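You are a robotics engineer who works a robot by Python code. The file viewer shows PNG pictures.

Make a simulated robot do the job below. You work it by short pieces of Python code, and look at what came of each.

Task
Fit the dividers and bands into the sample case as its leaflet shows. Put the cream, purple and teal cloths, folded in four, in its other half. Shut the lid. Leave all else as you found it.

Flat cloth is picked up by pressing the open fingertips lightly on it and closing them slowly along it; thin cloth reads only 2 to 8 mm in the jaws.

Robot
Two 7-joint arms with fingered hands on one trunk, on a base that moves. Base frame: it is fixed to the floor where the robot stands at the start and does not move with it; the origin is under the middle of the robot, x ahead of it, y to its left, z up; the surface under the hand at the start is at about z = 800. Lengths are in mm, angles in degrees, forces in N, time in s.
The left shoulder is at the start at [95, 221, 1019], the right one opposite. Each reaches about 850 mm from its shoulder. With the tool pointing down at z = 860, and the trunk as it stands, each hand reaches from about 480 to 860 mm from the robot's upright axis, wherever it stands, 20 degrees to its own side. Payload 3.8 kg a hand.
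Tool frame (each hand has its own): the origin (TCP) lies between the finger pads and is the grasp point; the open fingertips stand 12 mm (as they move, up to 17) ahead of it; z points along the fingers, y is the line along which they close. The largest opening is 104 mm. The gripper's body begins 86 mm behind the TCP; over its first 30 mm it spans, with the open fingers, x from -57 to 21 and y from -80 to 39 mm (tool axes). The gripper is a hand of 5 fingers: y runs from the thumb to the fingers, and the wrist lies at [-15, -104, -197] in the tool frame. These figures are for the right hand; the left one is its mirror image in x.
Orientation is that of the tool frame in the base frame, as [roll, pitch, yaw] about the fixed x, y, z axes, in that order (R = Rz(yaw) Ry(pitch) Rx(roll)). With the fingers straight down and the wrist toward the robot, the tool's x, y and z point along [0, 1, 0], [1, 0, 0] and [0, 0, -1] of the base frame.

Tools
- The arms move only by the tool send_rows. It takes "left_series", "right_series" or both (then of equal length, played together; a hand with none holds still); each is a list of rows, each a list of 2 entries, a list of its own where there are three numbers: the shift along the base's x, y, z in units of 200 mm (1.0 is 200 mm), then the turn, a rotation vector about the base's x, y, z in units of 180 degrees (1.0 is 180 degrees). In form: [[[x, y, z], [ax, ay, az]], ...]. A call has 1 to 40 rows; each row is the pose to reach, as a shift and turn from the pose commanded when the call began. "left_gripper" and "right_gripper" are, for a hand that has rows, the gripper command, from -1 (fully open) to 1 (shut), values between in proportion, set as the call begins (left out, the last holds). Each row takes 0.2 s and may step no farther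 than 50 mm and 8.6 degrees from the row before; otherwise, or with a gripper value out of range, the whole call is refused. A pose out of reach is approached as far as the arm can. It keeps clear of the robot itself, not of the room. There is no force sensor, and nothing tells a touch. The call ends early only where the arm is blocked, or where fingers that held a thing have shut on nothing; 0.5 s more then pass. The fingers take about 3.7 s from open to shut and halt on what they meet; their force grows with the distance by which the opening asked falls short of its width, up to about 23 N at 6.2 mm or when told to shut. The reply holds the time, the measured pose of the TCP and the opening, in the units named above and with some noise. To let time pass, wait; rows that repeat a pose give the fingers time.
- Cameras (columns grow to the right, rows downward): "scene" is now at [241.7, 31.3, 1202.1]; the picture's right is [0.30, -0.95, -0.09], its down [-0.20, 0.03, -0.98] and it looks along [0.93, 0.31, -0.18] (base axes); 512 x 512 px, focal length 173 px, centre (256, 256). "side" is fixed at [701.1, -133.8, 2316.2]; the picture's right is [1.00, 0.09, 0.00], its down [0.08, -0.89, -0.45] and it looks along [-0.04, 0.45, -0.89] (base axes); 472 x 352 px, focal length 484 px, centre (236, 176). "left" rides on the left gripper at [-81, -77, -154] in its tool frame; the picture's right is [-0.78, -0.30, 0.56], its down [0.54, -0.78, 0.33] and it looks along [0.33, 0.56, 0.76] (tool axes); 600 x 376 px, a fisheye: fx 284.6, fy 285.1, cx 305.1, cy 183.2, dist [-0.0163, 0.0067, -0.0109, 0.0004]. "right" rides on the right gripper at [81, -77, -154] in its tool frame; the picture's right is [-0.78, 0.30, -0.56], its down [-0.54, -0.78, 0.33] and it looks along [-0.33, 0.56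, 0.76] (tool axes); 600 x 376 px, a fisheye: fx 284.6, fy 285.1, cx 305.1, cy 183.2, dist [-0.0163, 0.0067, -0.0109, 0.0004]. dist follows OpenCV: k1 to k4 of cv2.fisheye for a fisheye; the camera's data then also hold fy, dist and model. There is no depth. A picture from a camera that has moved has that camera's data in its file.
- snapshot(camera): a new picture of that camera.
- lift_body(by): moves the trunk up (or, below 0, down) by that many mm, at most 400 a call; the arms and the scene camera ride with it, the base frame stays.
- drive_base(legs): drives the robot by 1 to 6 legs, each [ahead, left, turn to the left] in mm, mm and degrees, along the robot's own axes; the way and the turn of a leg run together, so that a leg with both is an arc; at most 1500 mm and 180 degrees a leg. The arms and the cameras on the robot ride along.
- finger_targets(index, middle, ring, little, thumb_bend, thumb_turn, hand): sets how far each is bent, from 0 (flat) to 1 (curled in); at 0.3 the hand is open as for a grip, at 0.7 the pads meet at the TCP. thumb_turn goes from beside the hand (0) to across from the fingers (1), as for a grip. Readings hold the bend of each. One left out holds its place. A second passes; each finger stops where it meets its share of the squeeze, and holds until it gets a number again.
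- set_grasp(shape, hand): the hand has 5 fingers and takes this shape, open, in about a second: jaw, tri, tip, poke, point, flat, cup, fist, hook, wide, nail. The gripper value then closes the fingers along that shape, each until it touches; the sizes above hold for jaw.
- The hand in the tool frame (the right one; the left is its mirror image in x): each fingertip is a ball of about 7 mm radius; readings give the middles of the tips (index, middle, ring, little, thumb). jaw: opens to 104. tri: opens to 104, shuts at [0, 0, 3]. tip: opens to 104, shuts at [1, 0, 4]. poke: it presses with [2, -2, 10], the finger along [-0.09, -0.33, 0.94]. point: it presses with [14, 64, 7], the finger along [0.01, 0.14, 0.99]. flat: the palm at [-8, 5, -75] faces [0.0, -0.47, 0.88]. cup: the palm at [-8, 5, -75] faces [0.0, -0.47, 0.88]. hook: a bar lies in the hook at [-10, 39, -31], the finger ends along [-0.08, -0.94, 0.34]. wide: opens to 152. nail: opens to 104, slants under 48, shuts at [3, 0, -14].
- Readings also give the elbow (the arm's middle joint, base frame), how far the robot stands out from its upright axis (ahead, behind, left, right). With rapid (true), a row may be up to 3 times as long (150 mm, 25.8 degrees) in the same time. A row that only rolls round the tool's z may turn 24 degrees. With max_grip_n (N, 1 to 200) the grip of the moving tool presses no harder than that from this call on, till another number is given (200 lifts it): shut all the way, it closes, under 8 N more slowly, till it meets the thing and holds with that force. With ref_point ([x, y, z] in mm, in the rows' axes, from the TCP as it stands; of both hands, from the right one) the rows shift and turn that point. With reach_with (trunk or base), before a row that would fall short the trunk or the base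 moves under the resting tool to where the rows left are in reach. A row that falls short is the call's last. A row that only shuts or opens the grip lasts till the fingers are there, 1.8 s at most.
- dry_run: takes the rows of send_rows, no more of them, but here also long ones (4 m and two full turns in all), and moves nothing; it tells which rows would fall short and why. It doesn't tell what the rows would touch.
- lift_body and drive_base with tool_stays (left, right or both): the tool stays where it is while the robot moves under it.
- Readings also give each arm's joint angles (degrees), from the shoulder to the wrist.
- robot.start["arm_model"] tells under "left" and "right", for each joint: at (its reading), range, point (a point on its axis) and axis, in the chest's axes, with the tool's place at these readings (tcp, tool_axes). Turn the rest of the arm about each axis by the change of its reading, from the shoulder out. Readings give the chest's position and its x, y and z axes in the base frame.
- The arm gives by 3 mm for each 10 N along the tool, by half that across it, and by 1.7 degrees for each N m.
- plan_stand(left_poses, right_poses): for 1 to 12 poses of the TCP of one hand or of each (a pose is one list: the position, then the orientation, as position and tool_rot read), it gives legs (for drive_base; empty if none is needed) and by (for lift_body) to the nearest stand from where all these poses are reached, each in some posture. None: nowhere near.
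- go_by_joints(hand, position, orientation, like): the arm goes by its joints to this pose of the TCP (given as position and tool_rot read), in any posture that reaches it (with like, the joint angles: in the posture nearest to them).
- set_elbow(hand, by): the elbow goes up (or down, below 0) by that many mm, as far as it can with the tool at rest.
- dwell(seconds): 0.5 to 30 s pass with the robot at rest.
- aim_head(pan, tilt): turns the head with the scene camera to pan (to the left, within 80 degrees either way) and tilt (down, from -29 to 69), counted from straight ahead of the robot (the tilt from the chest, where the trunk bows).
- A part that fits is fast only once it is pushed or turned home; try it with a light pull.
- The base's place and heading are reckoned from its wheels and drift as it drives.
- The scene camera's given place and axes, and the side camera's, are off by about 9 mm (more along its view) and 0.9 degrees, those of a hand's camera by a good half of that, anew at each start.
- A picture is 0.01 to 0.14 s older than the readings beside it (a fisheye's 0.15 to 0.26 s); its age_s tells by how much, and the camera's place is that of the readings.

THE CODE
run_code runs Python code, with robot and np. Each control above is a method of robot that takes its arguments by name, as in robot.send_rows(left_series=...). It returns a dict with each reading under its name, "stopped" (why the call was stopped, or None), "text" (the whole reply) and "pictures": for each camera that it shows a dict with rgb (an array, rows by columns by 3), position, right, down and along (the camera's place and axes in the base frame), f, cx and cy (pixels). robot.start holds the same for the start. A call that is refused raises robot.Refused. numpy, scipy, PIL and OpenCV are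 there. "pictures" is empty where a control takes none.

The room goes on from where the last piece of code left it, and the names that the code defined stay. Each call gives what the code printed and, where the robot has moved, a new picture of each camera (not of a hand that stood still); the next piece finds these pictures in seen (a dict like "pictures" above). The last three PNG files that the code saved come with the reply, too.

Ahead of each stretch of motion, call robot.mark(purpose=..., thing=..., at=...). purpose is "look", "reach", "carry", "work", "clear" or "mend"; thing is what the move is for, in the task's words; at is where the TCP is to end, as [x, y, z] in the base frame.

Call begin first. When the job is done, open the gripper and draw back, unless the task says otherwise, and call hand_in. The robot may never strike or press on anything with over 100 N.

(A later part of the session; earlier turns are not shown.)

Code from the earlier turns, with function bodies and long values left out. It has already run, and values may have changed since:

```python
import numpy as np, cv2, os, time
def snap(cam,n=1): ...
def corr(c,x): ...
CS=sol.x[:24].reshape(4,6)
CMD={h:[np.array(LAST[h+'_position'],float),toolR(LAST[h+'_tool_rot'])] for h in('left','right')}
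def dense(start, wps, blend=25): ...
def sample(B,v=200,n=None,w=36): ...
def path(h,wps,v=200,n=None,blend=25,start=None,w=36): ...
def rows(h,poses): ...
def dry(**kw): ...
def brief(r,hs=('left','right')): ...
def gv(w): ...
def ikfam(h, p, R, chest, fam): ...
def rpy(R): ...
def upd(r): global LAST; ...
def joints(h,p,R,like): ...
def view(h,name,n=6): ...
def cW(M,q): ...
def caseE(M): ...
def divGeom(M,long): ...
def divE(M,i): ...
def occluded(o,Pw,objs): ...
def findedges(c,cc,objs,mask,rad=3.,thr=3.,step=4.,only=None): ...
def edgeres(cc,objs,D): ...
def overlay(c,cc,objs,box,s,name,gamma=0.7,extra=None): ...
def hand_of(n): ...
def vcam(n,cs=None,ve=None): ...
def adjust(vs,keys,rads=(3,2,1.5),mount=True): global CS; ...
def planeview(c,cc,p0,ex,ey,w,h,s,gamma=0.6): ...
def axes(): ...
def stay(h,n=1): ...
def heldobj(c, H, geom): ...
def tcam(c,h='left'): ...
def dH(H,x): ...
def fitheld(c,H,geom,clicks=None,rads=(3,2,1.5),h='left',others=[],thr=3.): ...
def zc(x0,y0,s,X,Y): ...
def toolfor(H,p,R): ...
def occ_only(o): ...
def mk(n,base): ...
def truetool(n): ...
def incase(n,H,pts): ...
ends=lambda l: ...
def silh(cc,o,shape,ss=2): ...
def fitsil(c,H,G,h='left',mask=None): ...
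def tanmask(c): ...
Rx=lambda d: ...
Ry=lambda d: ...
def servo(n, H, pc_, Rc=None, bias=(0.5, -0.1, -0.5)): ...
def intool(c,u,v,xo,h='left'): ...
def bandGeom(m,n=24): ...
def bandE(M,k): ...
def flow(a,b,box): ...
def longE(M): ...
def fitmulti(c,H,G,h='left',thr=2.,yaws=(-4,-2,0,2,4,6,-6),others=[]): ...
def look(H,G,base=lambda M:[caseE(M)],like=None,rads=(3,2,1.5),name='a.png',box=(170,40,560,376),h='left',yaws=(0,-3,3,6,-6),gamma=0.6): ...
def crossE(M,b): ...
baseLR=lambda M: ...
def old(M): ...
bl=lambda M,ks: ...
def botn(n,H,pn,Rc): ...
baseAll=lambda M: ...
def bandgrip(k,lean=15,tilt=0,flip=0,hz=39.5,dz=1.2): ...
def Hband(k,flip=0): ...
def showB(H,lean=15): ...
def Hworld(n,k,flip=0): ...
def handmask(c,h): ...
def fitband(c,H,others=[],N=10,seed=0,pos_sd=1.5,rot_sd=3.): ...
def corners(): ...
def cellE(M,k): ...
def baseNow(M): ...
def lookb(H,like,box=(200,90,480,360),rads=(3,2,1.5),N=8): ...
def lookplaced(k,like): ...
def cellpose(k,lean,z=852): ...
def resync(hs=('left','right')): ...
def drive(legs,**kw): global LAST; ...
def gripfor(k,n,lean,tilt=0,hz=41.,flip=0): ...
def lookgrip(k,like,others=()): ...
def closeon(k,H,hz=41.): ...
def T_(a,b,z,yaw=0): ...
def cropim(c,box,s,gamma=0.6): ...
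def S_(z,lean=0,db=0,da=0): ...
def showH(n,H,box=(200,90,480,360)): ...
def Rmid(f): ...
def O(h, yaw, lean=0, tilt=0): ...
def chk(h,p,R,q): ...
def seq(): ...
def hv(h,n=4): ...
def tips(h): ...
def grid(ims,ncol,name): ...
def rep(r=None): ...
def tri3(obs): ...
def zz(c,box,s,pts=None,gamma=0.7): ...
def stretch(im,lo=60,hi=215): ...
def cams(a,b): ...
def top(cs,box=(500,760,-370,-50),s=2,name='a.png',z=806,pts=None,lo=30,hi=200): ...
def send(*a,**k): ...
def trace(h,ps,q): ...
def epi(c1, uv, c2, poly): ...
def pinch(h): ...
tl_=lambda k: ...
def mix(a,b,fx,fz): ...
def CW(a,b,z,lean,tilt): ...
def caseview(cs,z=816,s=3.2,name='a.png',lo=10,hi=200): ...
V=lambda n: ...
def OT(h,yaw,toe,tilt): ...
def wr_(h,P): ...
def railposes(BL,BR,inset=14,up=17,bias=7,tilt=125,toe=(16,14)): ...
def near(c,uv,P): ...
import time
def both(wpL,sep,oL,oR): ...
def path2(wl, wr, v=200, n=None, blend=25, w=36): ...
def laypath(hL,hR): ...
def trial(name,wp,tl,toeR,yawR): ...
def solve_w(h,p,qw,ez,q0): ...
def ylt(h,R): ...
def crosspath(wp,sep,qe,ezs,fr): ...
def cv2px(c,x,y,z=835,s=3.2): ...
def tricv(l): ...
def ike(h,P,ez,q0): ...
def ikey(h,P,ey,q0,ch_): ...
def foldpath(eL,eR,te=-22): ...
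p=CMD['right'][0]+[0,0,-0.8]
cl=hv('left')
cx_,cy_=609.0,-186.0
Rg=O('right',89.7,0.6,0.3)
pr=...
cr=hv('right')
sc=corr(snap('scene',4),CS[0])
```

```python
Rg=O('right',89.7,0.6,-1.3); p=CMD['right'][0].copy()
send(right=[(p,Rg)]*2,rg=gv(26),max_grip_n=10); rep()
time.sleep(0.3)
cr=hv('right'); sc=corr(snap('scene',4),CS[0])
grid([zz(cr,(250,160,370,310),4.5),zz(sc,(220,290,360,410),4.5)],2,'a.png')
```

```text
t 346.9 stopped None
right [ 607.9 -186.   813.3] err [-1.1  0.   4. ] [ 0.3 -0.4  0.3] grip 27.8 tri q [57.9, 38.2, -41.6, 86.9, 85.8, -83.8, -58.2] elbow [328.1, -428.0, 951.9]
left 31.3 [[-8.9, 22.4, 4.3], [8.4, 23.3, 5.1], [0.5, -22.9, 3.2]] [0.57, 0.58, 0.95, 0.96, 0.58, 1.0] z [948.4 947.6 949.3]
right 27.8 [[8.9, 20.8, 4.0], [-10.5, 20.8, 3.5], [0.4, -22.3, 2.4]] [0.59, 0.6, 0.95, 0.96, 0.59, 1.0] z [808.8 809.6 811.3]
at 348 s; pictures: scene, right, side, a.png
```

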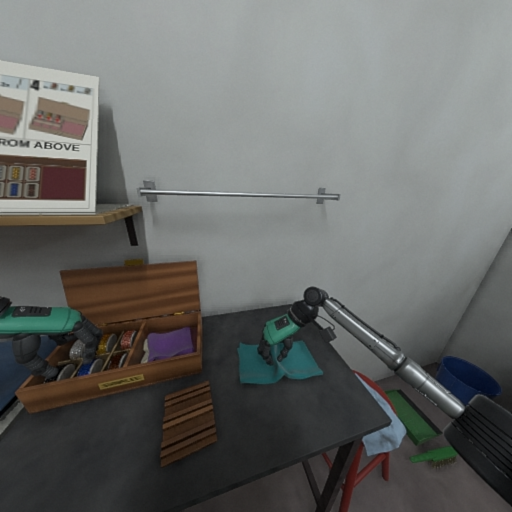

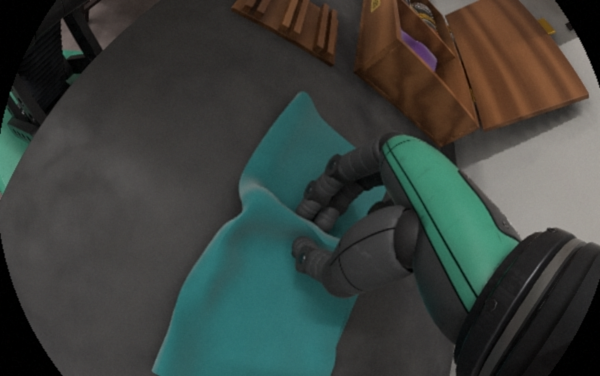

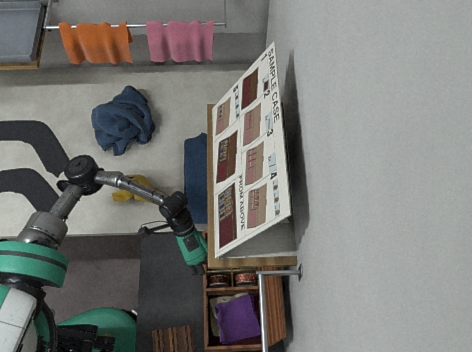

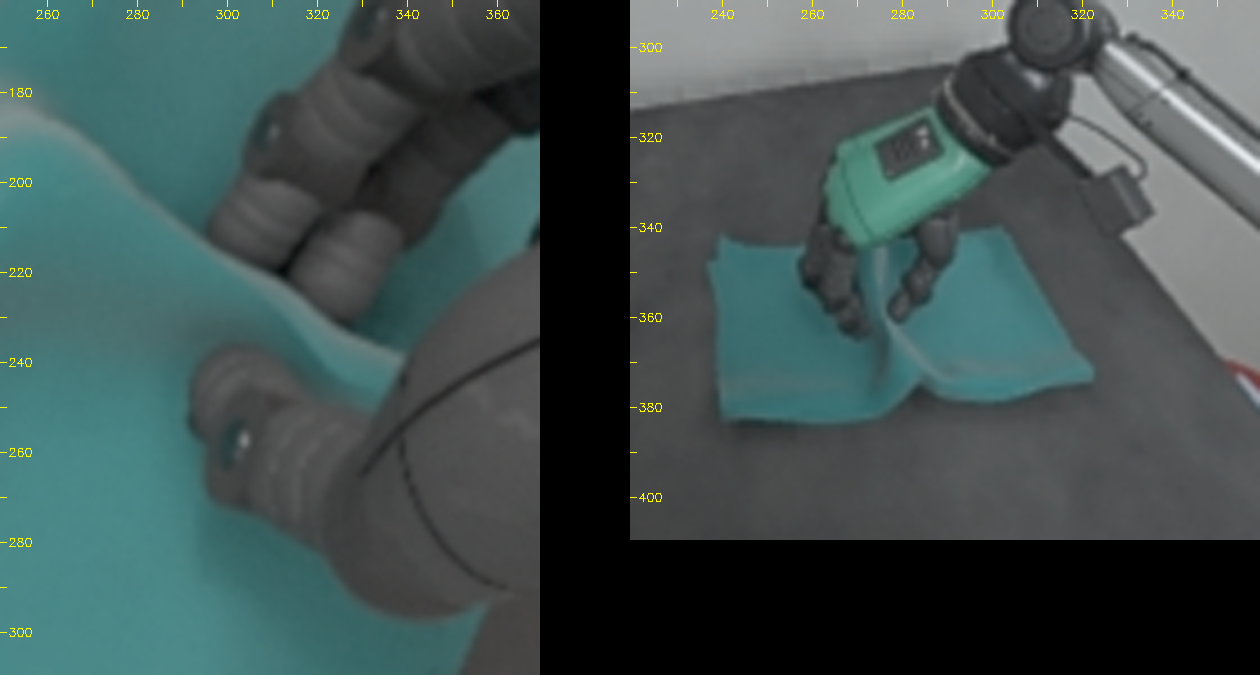

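```python
send(right=[(p,Rg)]*2,rg=1,max_grip_n=10); rep()
robot.mark(purpose='work',thing='teal cloth',at=[float(p[0]),float(p[1]),float(p[2]+57)])
send(right=[(p+[0,0,h],Rg) for h in(9,21,39,57)]); rep()
time.sleep(0.4)
cl=hv('left'); cr=hv('right'); sc=corr(snap('scene',4),CS[0])
grid([zz(sc,(220,290,360,410),4.5),zz(cl,(320,0,440,80),5)],2,'a.png')
```

```text
t 348.6 stopped None
right [ 607.5 -186.4  811.7] err [-1.5 -0.4  2.4] [ 0.1 -0.2  0.3] grip 12.6 tri q [57.9, 38.2, -41.7, 86.9, 85.6, -83.9, -58.2] elbow [328.0, -427.0, 952.1]
left 31.3 [[-8.9, 22.4, 4.3], [8.4, 23.3, 5.1], [0.5, -22.9, 3.2]] [0.57, 0.58, 0.95, 0.96, 0.58, 1.0] z [948.4 947.6 949.3]
right 12.6 [[7.3, 8.3, 2.1], [-9.5, 8.8, 1.4], [0.6, -5.1, 0.3]] [0.7, 0.7, 1.0, 1.0, 0.66, 1.0] z [809.3 810.2 811.5]
t 349.9 stopped None
right [ 607.  -185.9  868.3] err [-2.   0.1  2. ] [-0.  -0.2  0.2] grip 9.6 tri q [62.6, 38.4, -39.7, 89.3, 87.6, -89.1, -53.4] elbow [338.9, -429.1, 969.2]
left 31.3 [[-8.9, 22.4, 4.3], [8.4, 23.3, 5.1], [0.5, -22.9, 3.2]] [0.57, 0.58, 0.95, 0.96, 0.58, 1.0] z [948.3 947.5 949.2]
right 9.6 [[7.5, 7.5, 3.5], [-9.5, 8.8, 1.4], [0.6, -5.1, 0.3]] [0.7, 0.7, 1.0, 1.0, 0.67, 1.0] z [864.5 866.8 868.1]
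at 350 s; pictures: scene, right, side, a.png
```

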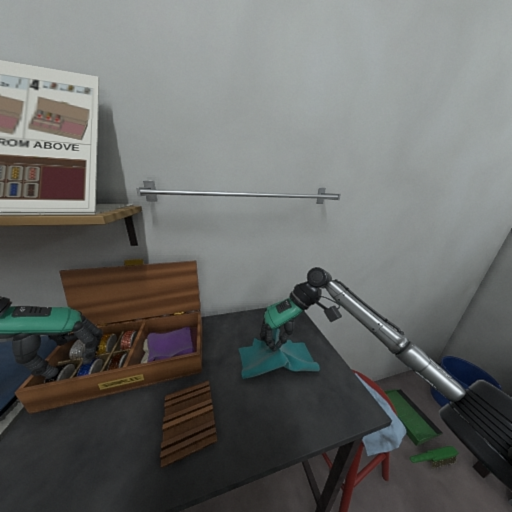

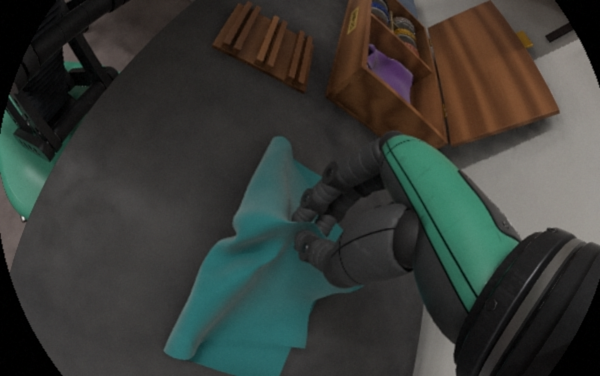

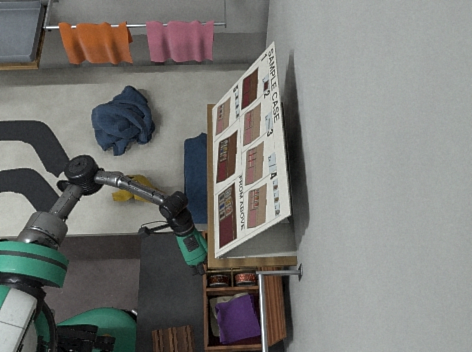

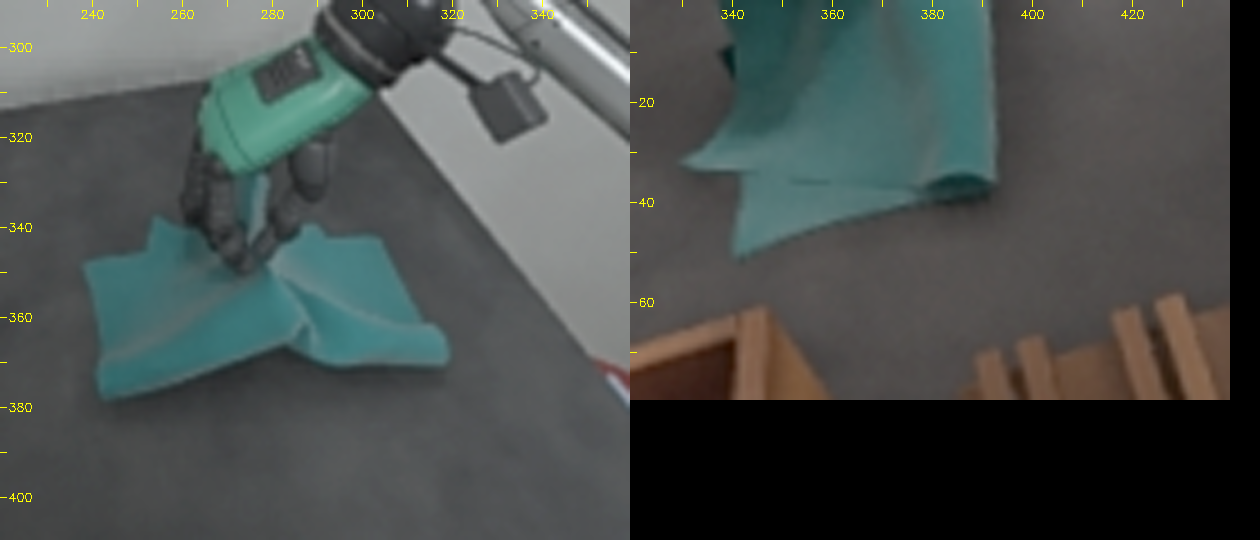

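```python
cl=hv('left',8); cr=hv('right',8); sc=corr(snap('scene',10),CS[0])
top((cr,sc,cl),box=(480,740,-340,-20),z=807,name='b.png',lo=20,hi=170)
grid([stretch(zz(cr,(150,120,390,376),3.2,gamma=0.9),20,170),stretch(zz(sc,(230,315,330,390),8,gamma=0.9),20,170),stretch(zz(cl,(320,0,410,65),8,gamma=0.9),20,170)],2,'a.png')
```

```text
at 350 s; pictures: b.png, a.png
```

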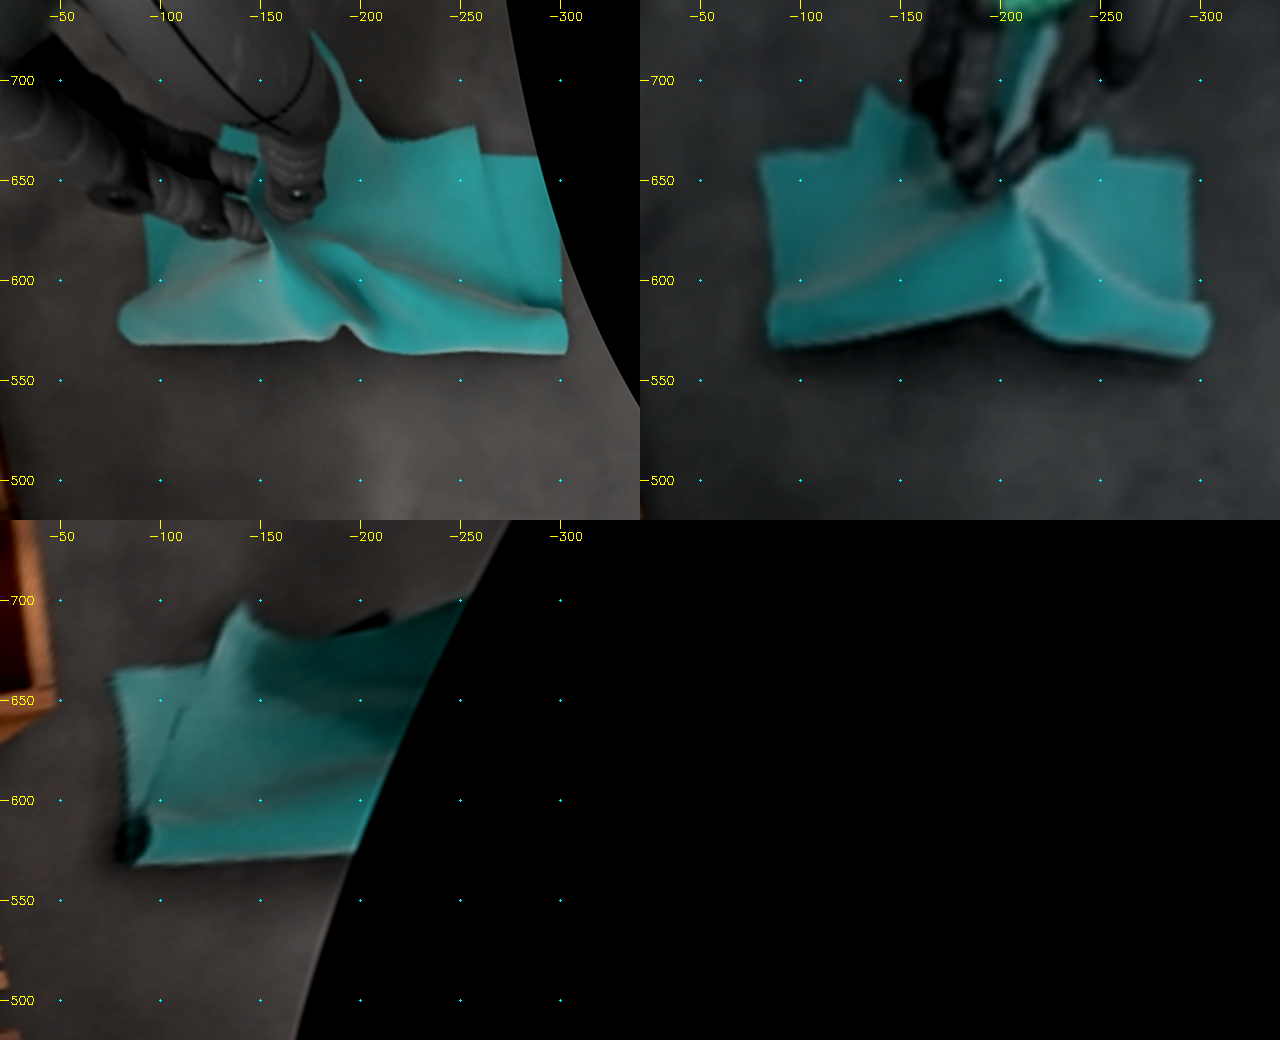

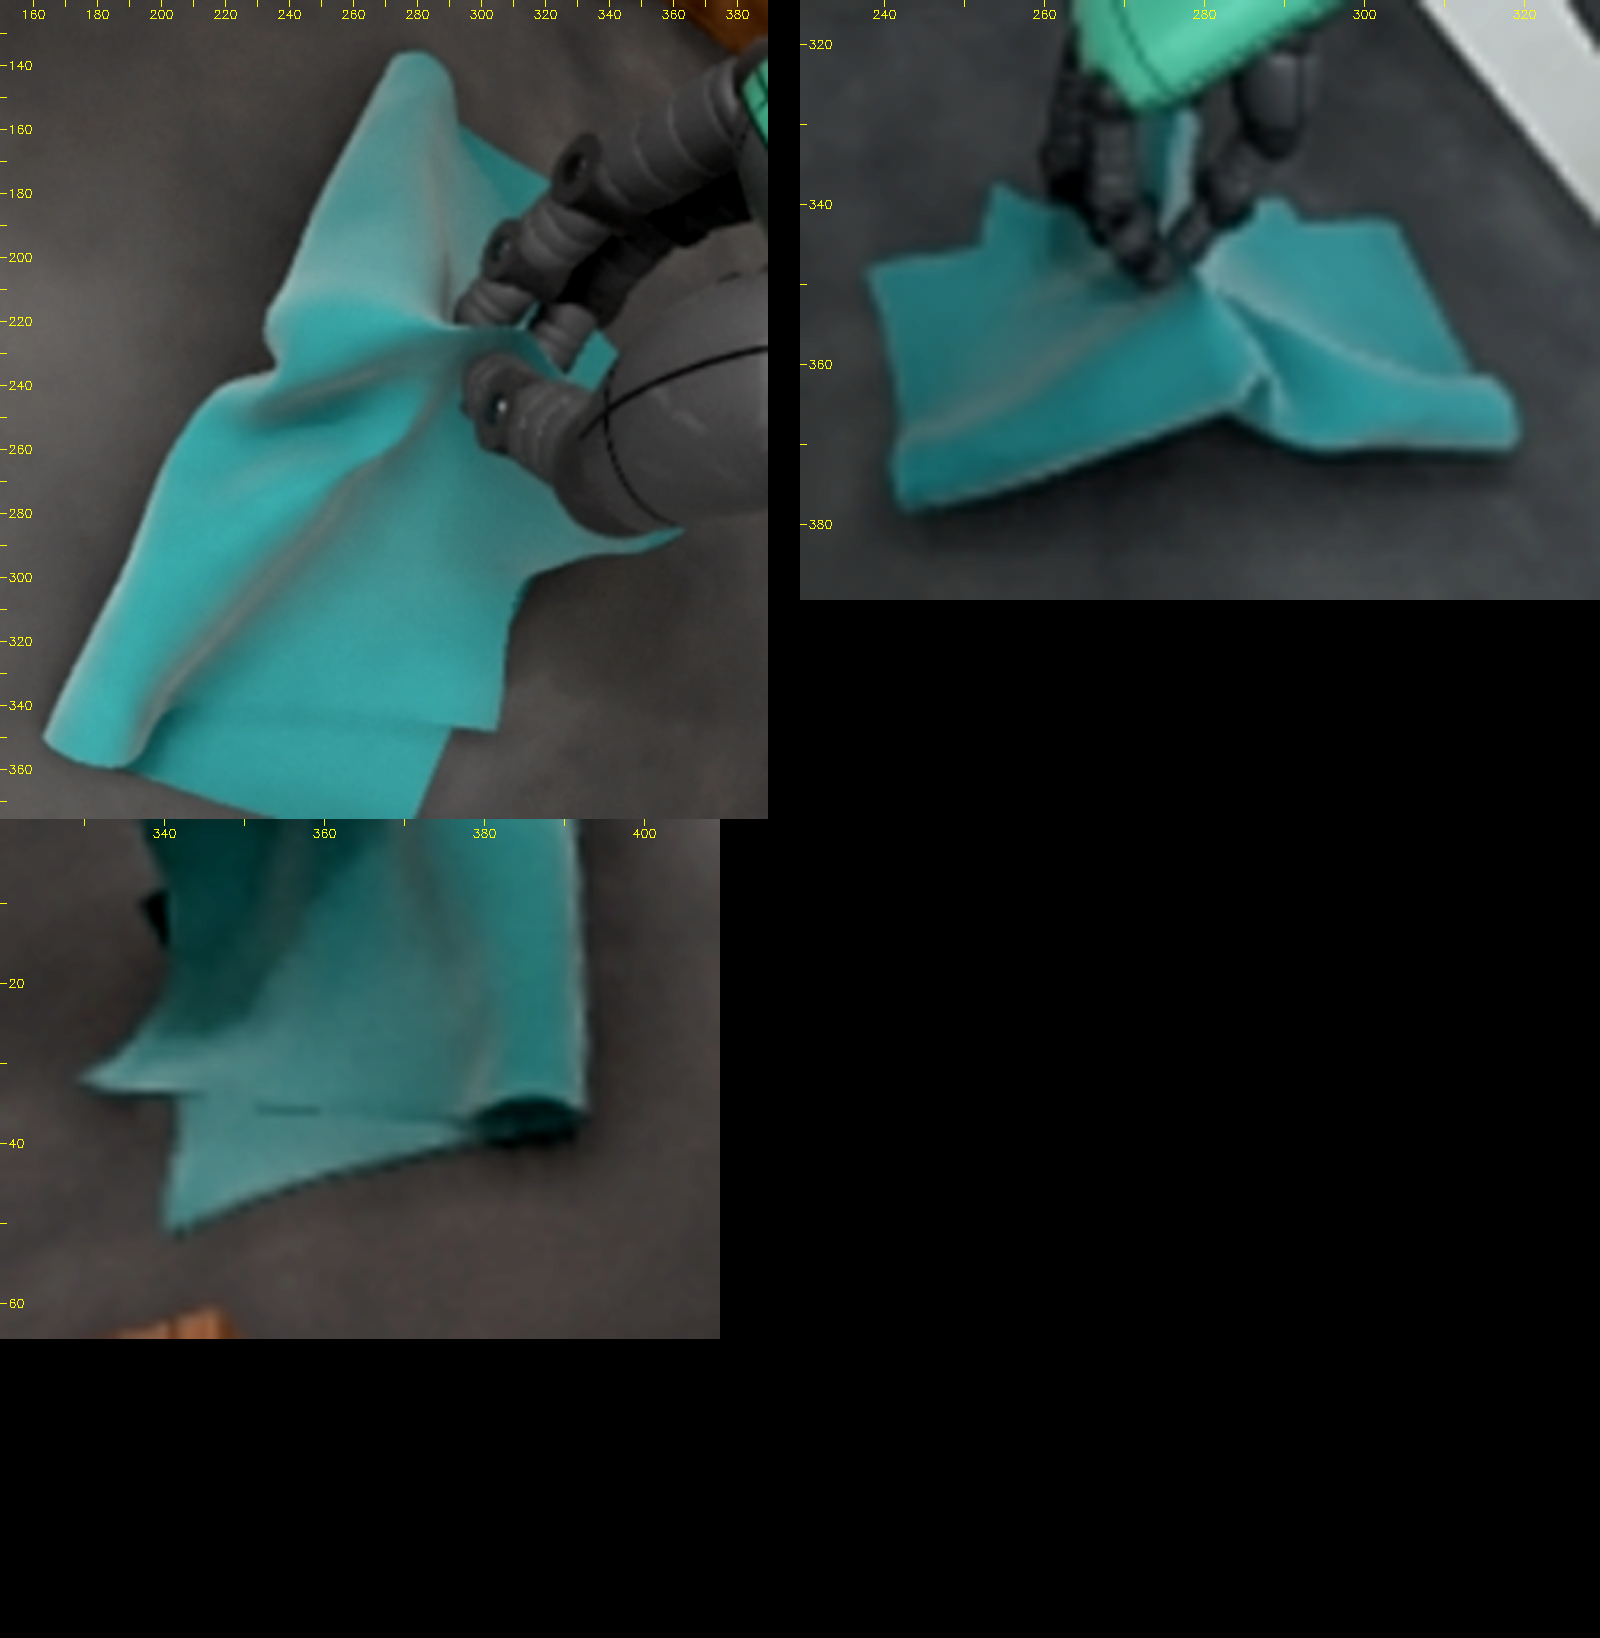

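```python
robot.mark(purpose='mend',thing='teal cloth',at=[float(p[0]-3),float(p[1]),811])
send(right=[(p+[-dx,0,h],Rg) for dx,h in((1,48),(2,37),(3,26),(3,16),(3,9),(3,4.5),(3,2))]); rep()
time.sleep(0.4)
cl=hv('left',4); cr=hv('right',4); sc=corr(snap('scene',6),CS[0])
top((cr,sc,cl),box=(480,740,-340,-20),z=807,name='b.png',lo=20,hi=170)
```

```text
t 352.2 stopped None
right [ 604.8 -185.8  813.8] err [-1.2  0.2  2.5] [-0.  -0.3  0.3] grip 5.0 tri q [57.3, 38.3, -41.0, 87.9, 85.2, -84.3, -57.6] elbow [326.1, -428.1, 950.0]
left 31.3 [[-8.9, 22.4, 4.3], [8.4, 23.3, 5.1], [0.5, -22.9, 3.2]] [0.57, 0.58, 0.95, 0.96, 0.58, 1.0] z [948.3 947.5 949.2]
right 5.0 [[8.4, 7.9, 4.1], [-9.1, 7.8, 3.4], [1.4, -4.4, 0.9]] [0.7, 0.7, 1.0, 1.0, 0.68, 1.0] z [809.4 810.4 813. ]
at 352 s; pictures: scene, right, side, b.png
```

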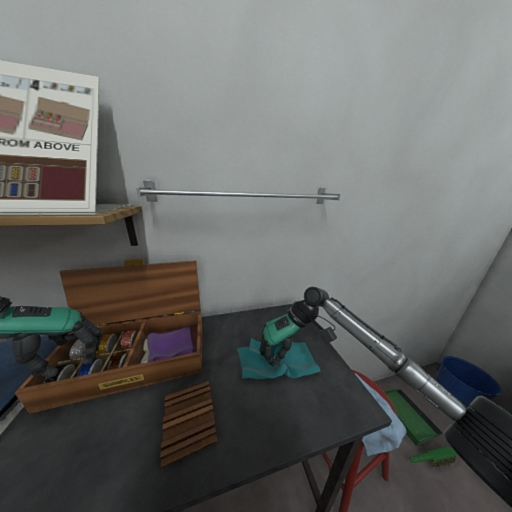

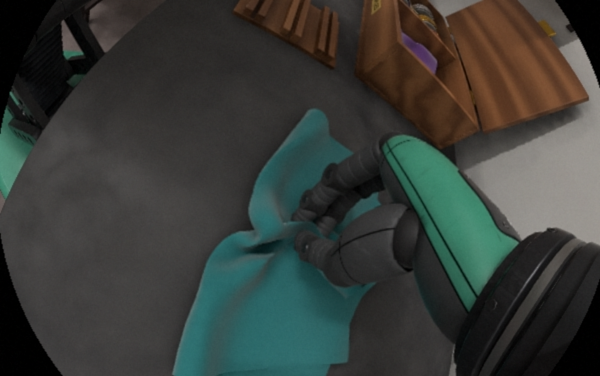

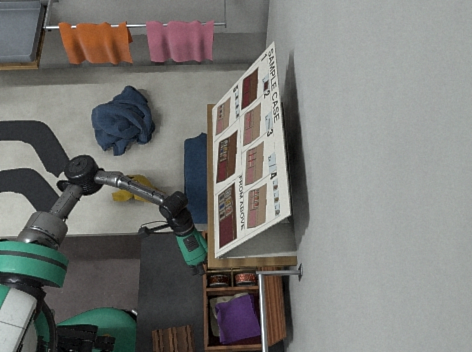

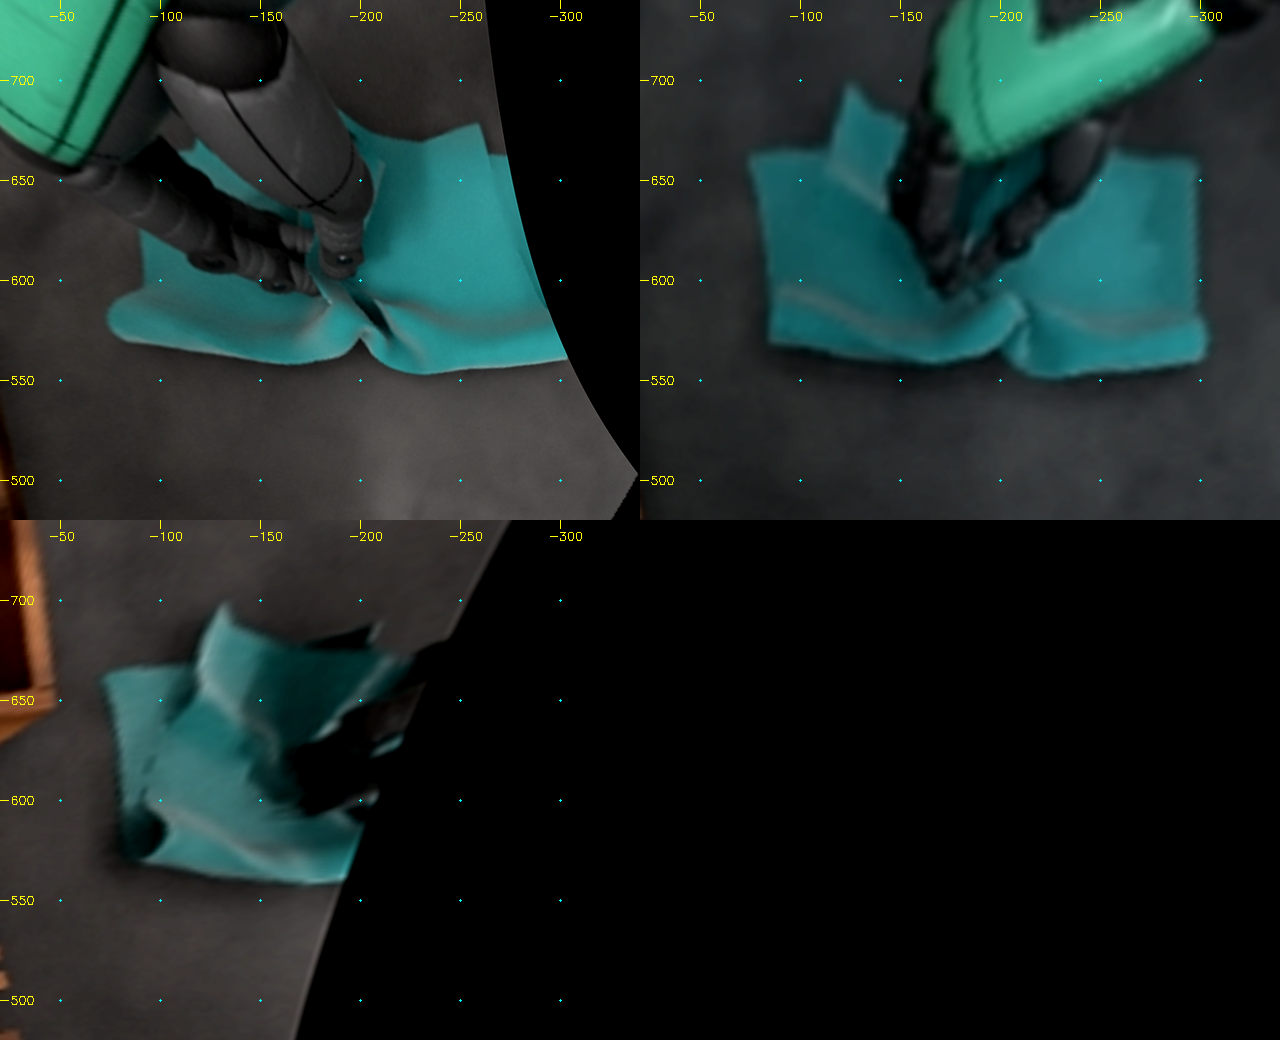

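```python
p2=CMD['right'][0]+[3,0,-1.5]
send(right=[(p2,Rg)]*2,rg=gv(50)); rep()
time.sleep(0.4)
cl=hv('left',4); cr=hv('right',4); sc=corr(snap('scene',6),CS[0])
top((cr,sc,cl),box=(480,740,-340,-20),z=807,name='b.png',lo=20,hi=170)
```

```text
t 353.4 stopped None
right [ 607.8 -186.6  812.8] err [-1.2 -0.6  3. ] [ 0.2 -0.3  0.2] grip 52.2 tri q [57.6, 37.9, -41.0, 86.9, 85.2, -84.3, -58.2] elbow [328.0, -425.9, 950.1]
left 31.3 [[-8.9, 22.4, 4.3], [8.4, 23.3, 5.1], [0.5, -22.9, 3.2]] [0.57, 0.58, 0.95, 0.96, 0.58, 1.0] z [948.3 947.5 949.2]
right 52.2 [[7.6, 37.7, 3.0], [-8.8, 34.0, 2.8], [0.0, -35.4, 3.4]] [0.47, 0.49, 0.95, 0.98, 0.55, 1.0] z [809.  809.5 810.1]
at 355 s; pictures: scene, right, side, b.png
```

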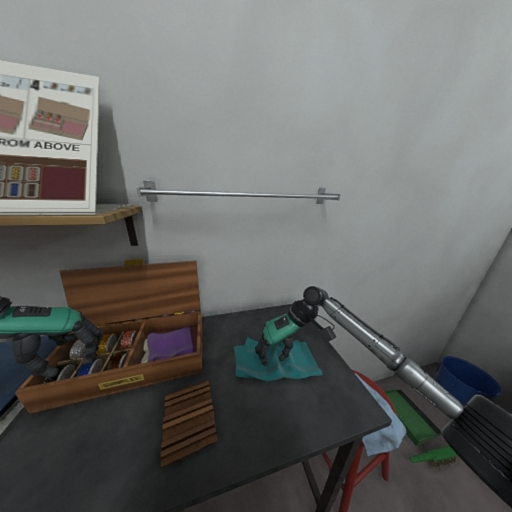

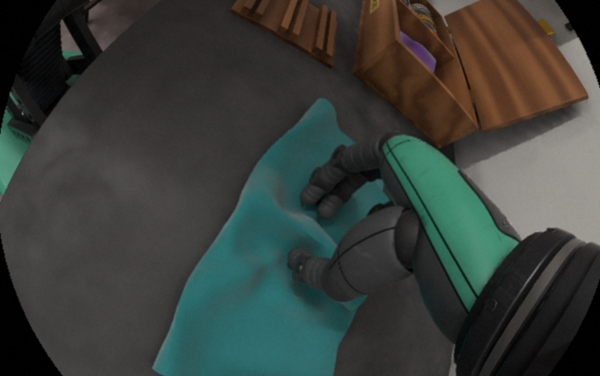

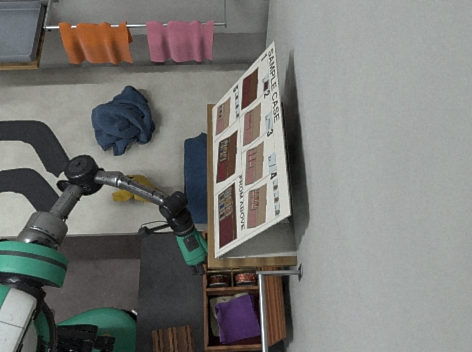

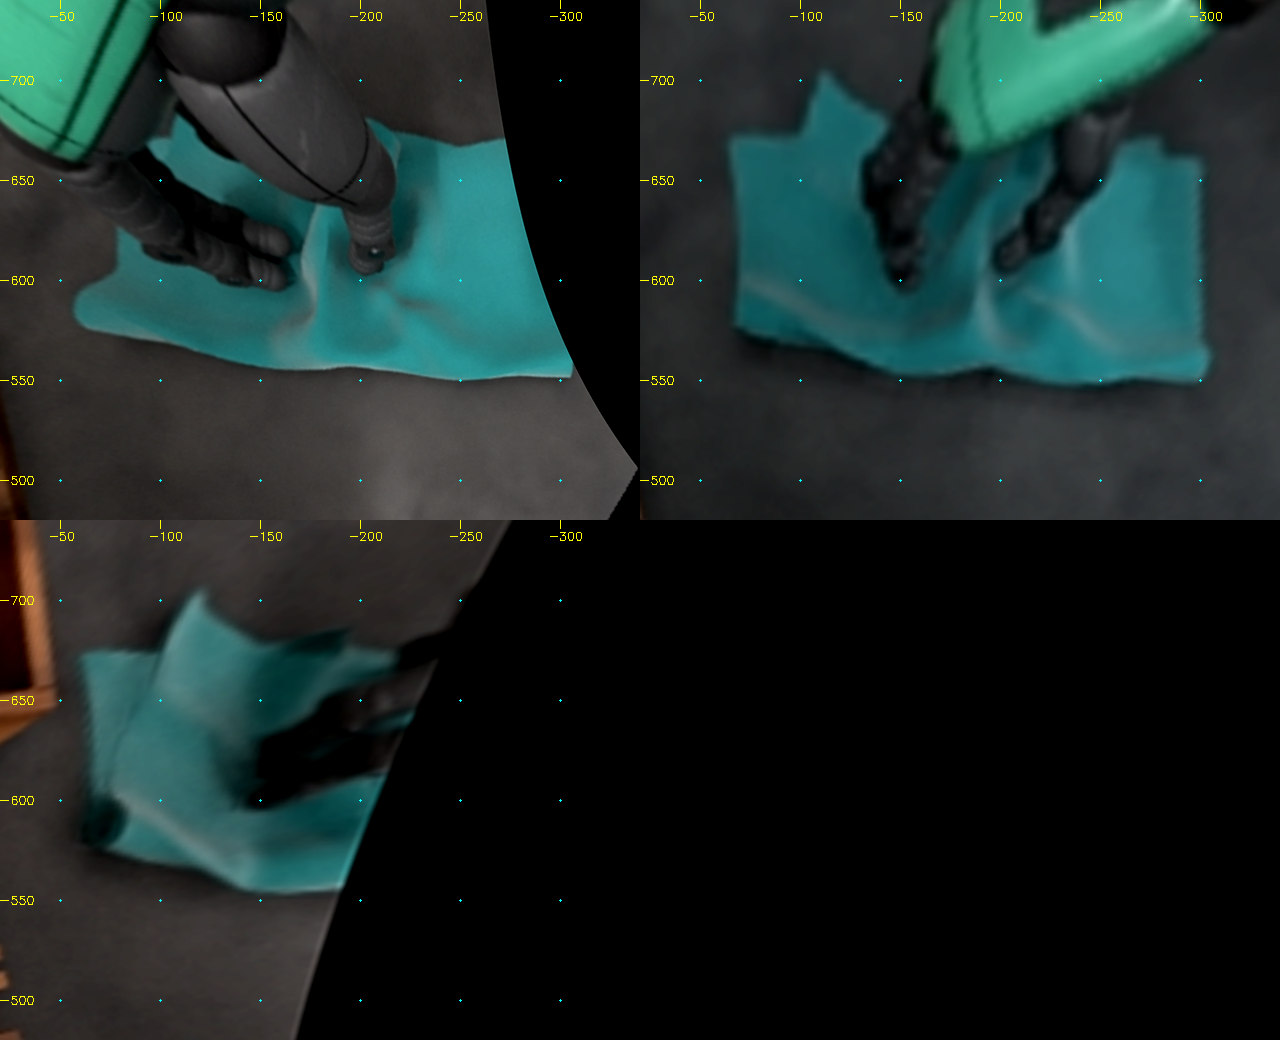

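```python
r=robot.snapshot(camera='right'); print({k:r[k] for k in r if k.startswith('right_') and 'joint' not in k})
cl=hv('left',8); cr=hv('right',8); sc=corr(snap('scene',10),CS[0])
grid([stretch(zz(cr,(150,90,390,376),3,gamma=0.9),20,170),stretch(zz(sc,(225,320,330,390),8,gamma=0.9),20,170),stretch(zz(cl,(315,0,410,65),8,gamma=0.9),20,170)],2,'a.png')
```

```text
{}
at 355 s; pictures: a.png
```

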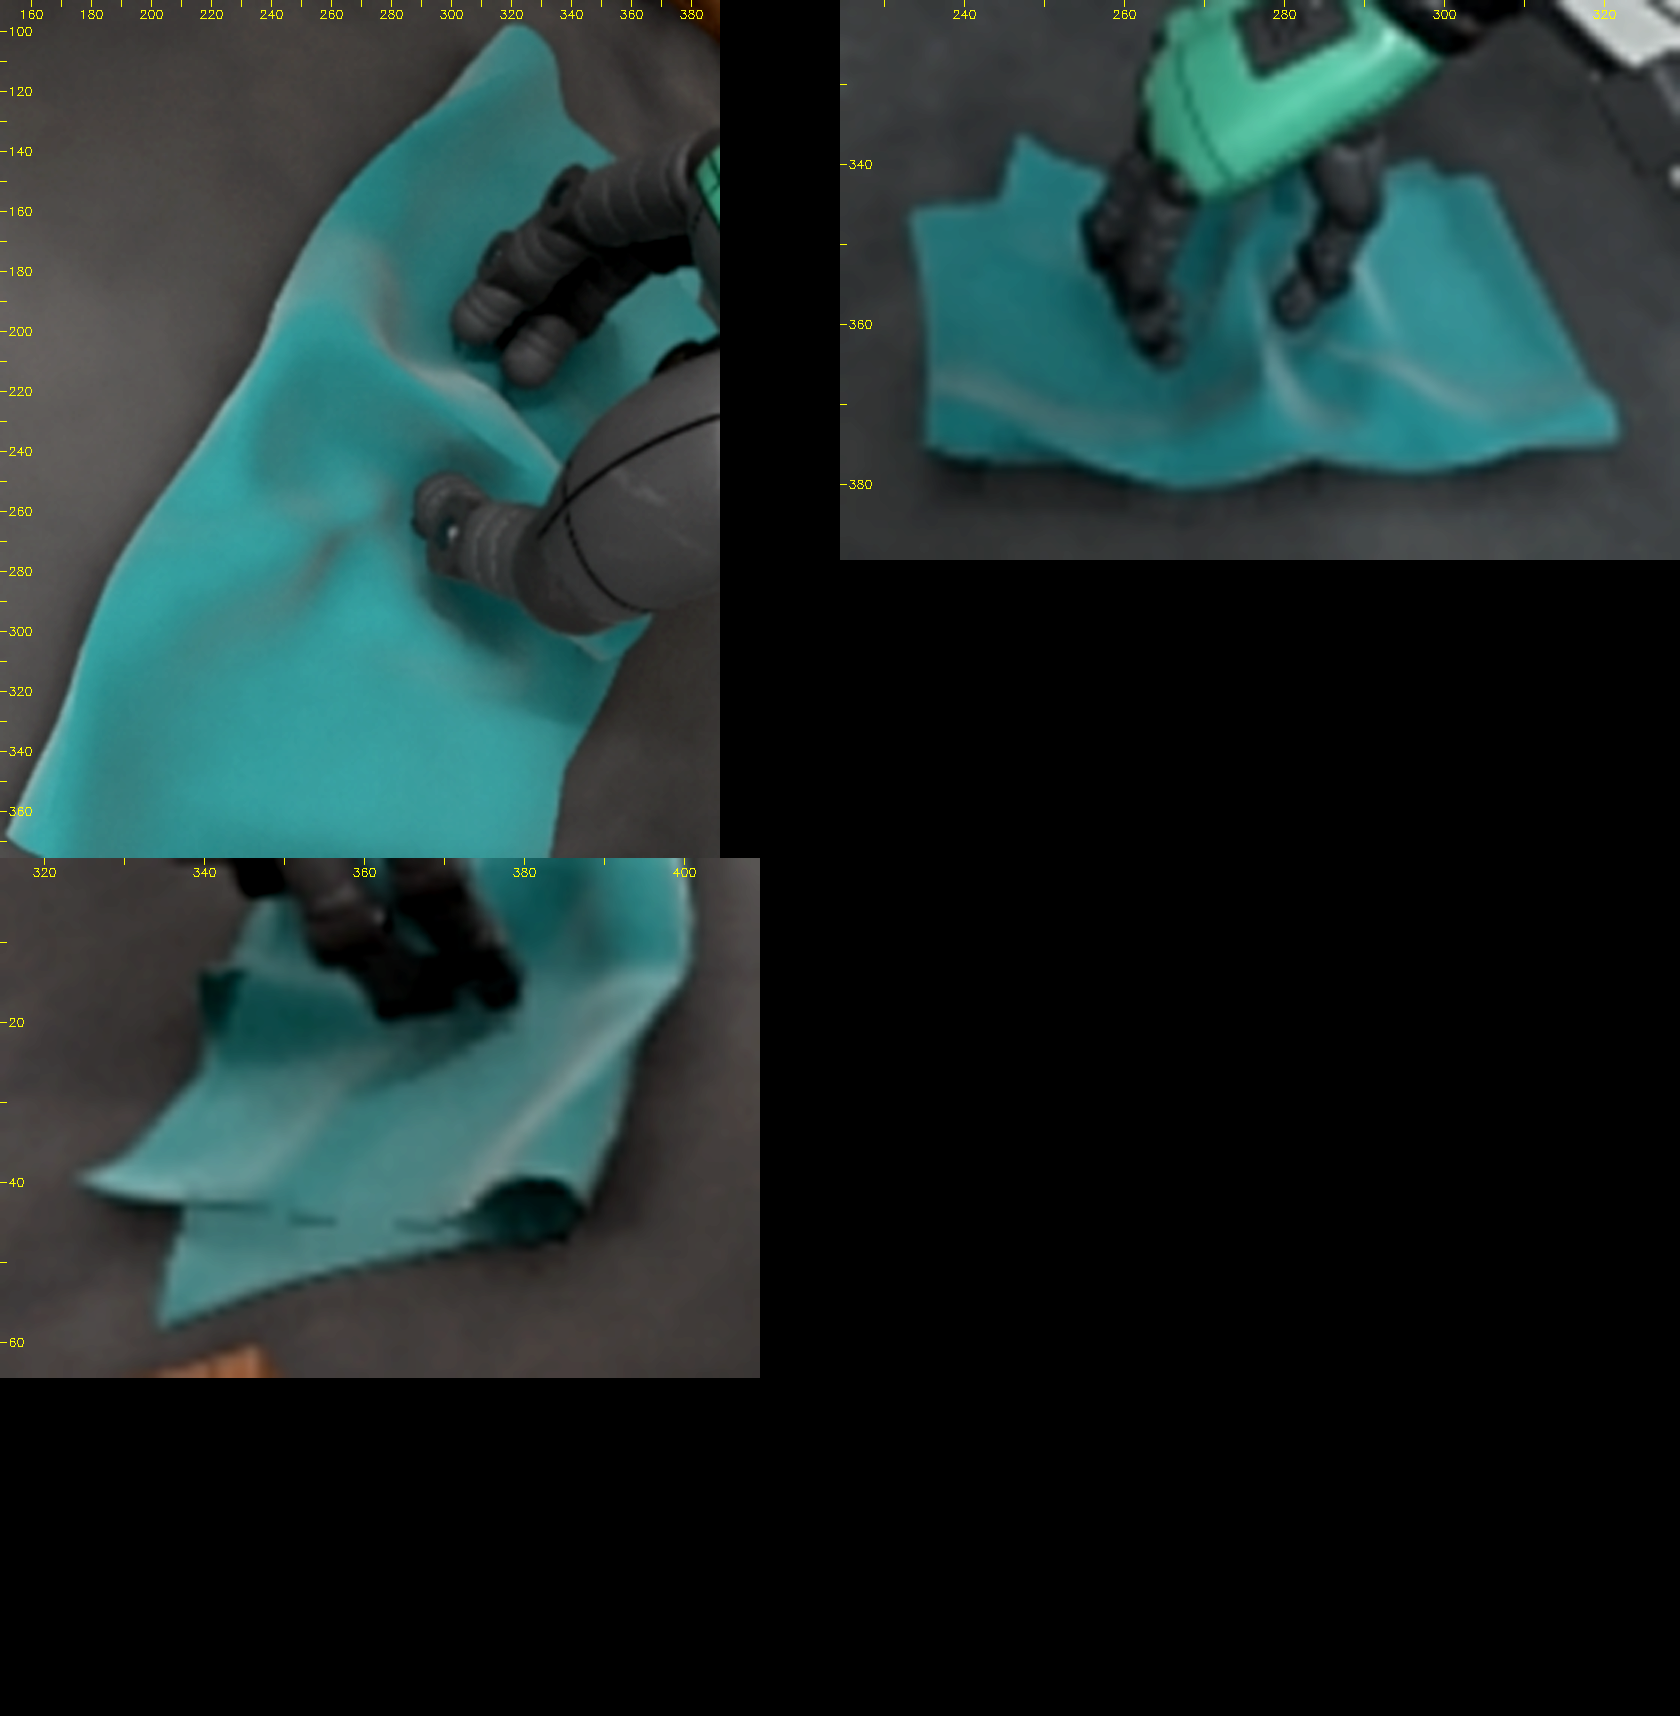

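```python
print(tri3([(sc,247,336.3),(cl,324,39.7)]),tri3([(sc,233.3,346),(cl,334.3,58.3)]))
RL=O('left',-58,0,0); RR=O('right',88,0.6,0)
p=CMD['right'][0].copy()
wr=[(p+[0,0,45],Rg),(np.array([630,-235,872.]),RR),(np.array([646,-262,862.]),RR)]
wl=[(np.array([560,90,960.]),O('left',-56,0,0)),(np.array([635,-80,920.]),RL),(np.array([662,-122,866.]),RL)]
pr=path('right',wr,n=7,blend=10); pl=path('left',wl,n=14)
pr=pr+[pr[-1]]*7
t=dry(left=pl,right=pr); print(t[:300],min(cams(a,b) for a,b in zip(pl,pr))); assert t.startswith('every')
robot.mark(purpose='mend',thing='teal cloth',at=[646,-262,862])
send(left=pl[:3],right=pr[:3],lg=1,quiet=True)
send(left=pl[3:],right=pr[3:],rg=1); rep()
time.sleep(0.4)
cl=hv('left',4); cr=hv('right',4); sc=corr(snap('scene',6),CS[0])
top((cr,sc,cl),box=(480,740,-340,-20),z=808,name='b.png',lo=20,hi=170,pts=[CMD['left'][0],CMD['right'][0]])
```

```text
(array([ 699.4, -111. ,  814. ]), [0.4, 0.7]) (array([675.3, -64.9, 803. ]), [0.2, 0.4])
every row is in reach
left fingertips at the last pose, as now bent (base frame): [[665.0, -146.0, 864.0], [680.0, -136.0, 864.0], [678.0, -102.0, 924.0], [688.0, -95.0, 930.0], [648.0, -101.0, 865.0]]
right fingertips at the last pose, as now bent (base frame): [[637.0, -233.0, 860.0], [654.0, -237 236.64009701945773
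t 358.5 stopped None
left [ 660.8 -121.5  868.1] err [-1.2  0.5  2.1] [0.1 0.2 0.3] grip 0.0 tri q [73.2, 10.4, -55.2, 76.8, 58.4, -71.8, -5.8] elbow [403.0, 208.9, 978.0]
right [ 643.9 -262.4  863.5] err [-2.1 -0.4  1.5] [-0.2  0.1  0.2] grip 0.0 tri q [65.7, 40.3, -37.7, 75.1, 90.4, -92.1, -65.3] elbow [341.9, -437.0, 983.0]
left 0.0 [[-9.2, 3.5, 4.1], [9.5, 2.8, 4.1], [0.3, -6.1, 2.8]] [0.7, 0.71, 0.98, 0.99, 0.7, 1.0] z [864.  864.  865.3]
right 0.0 [[9.0, 5.3, 3.9], [-8.5, 3.4, 3.8], [-0.1, -4.1, 2.9]] [0.7, 0.71, 0.98, 0.99, 0.7, 1.0] z [859.5 859.8 860.6]
at 362 s; pictures: scene, right, left, side, b.png
```

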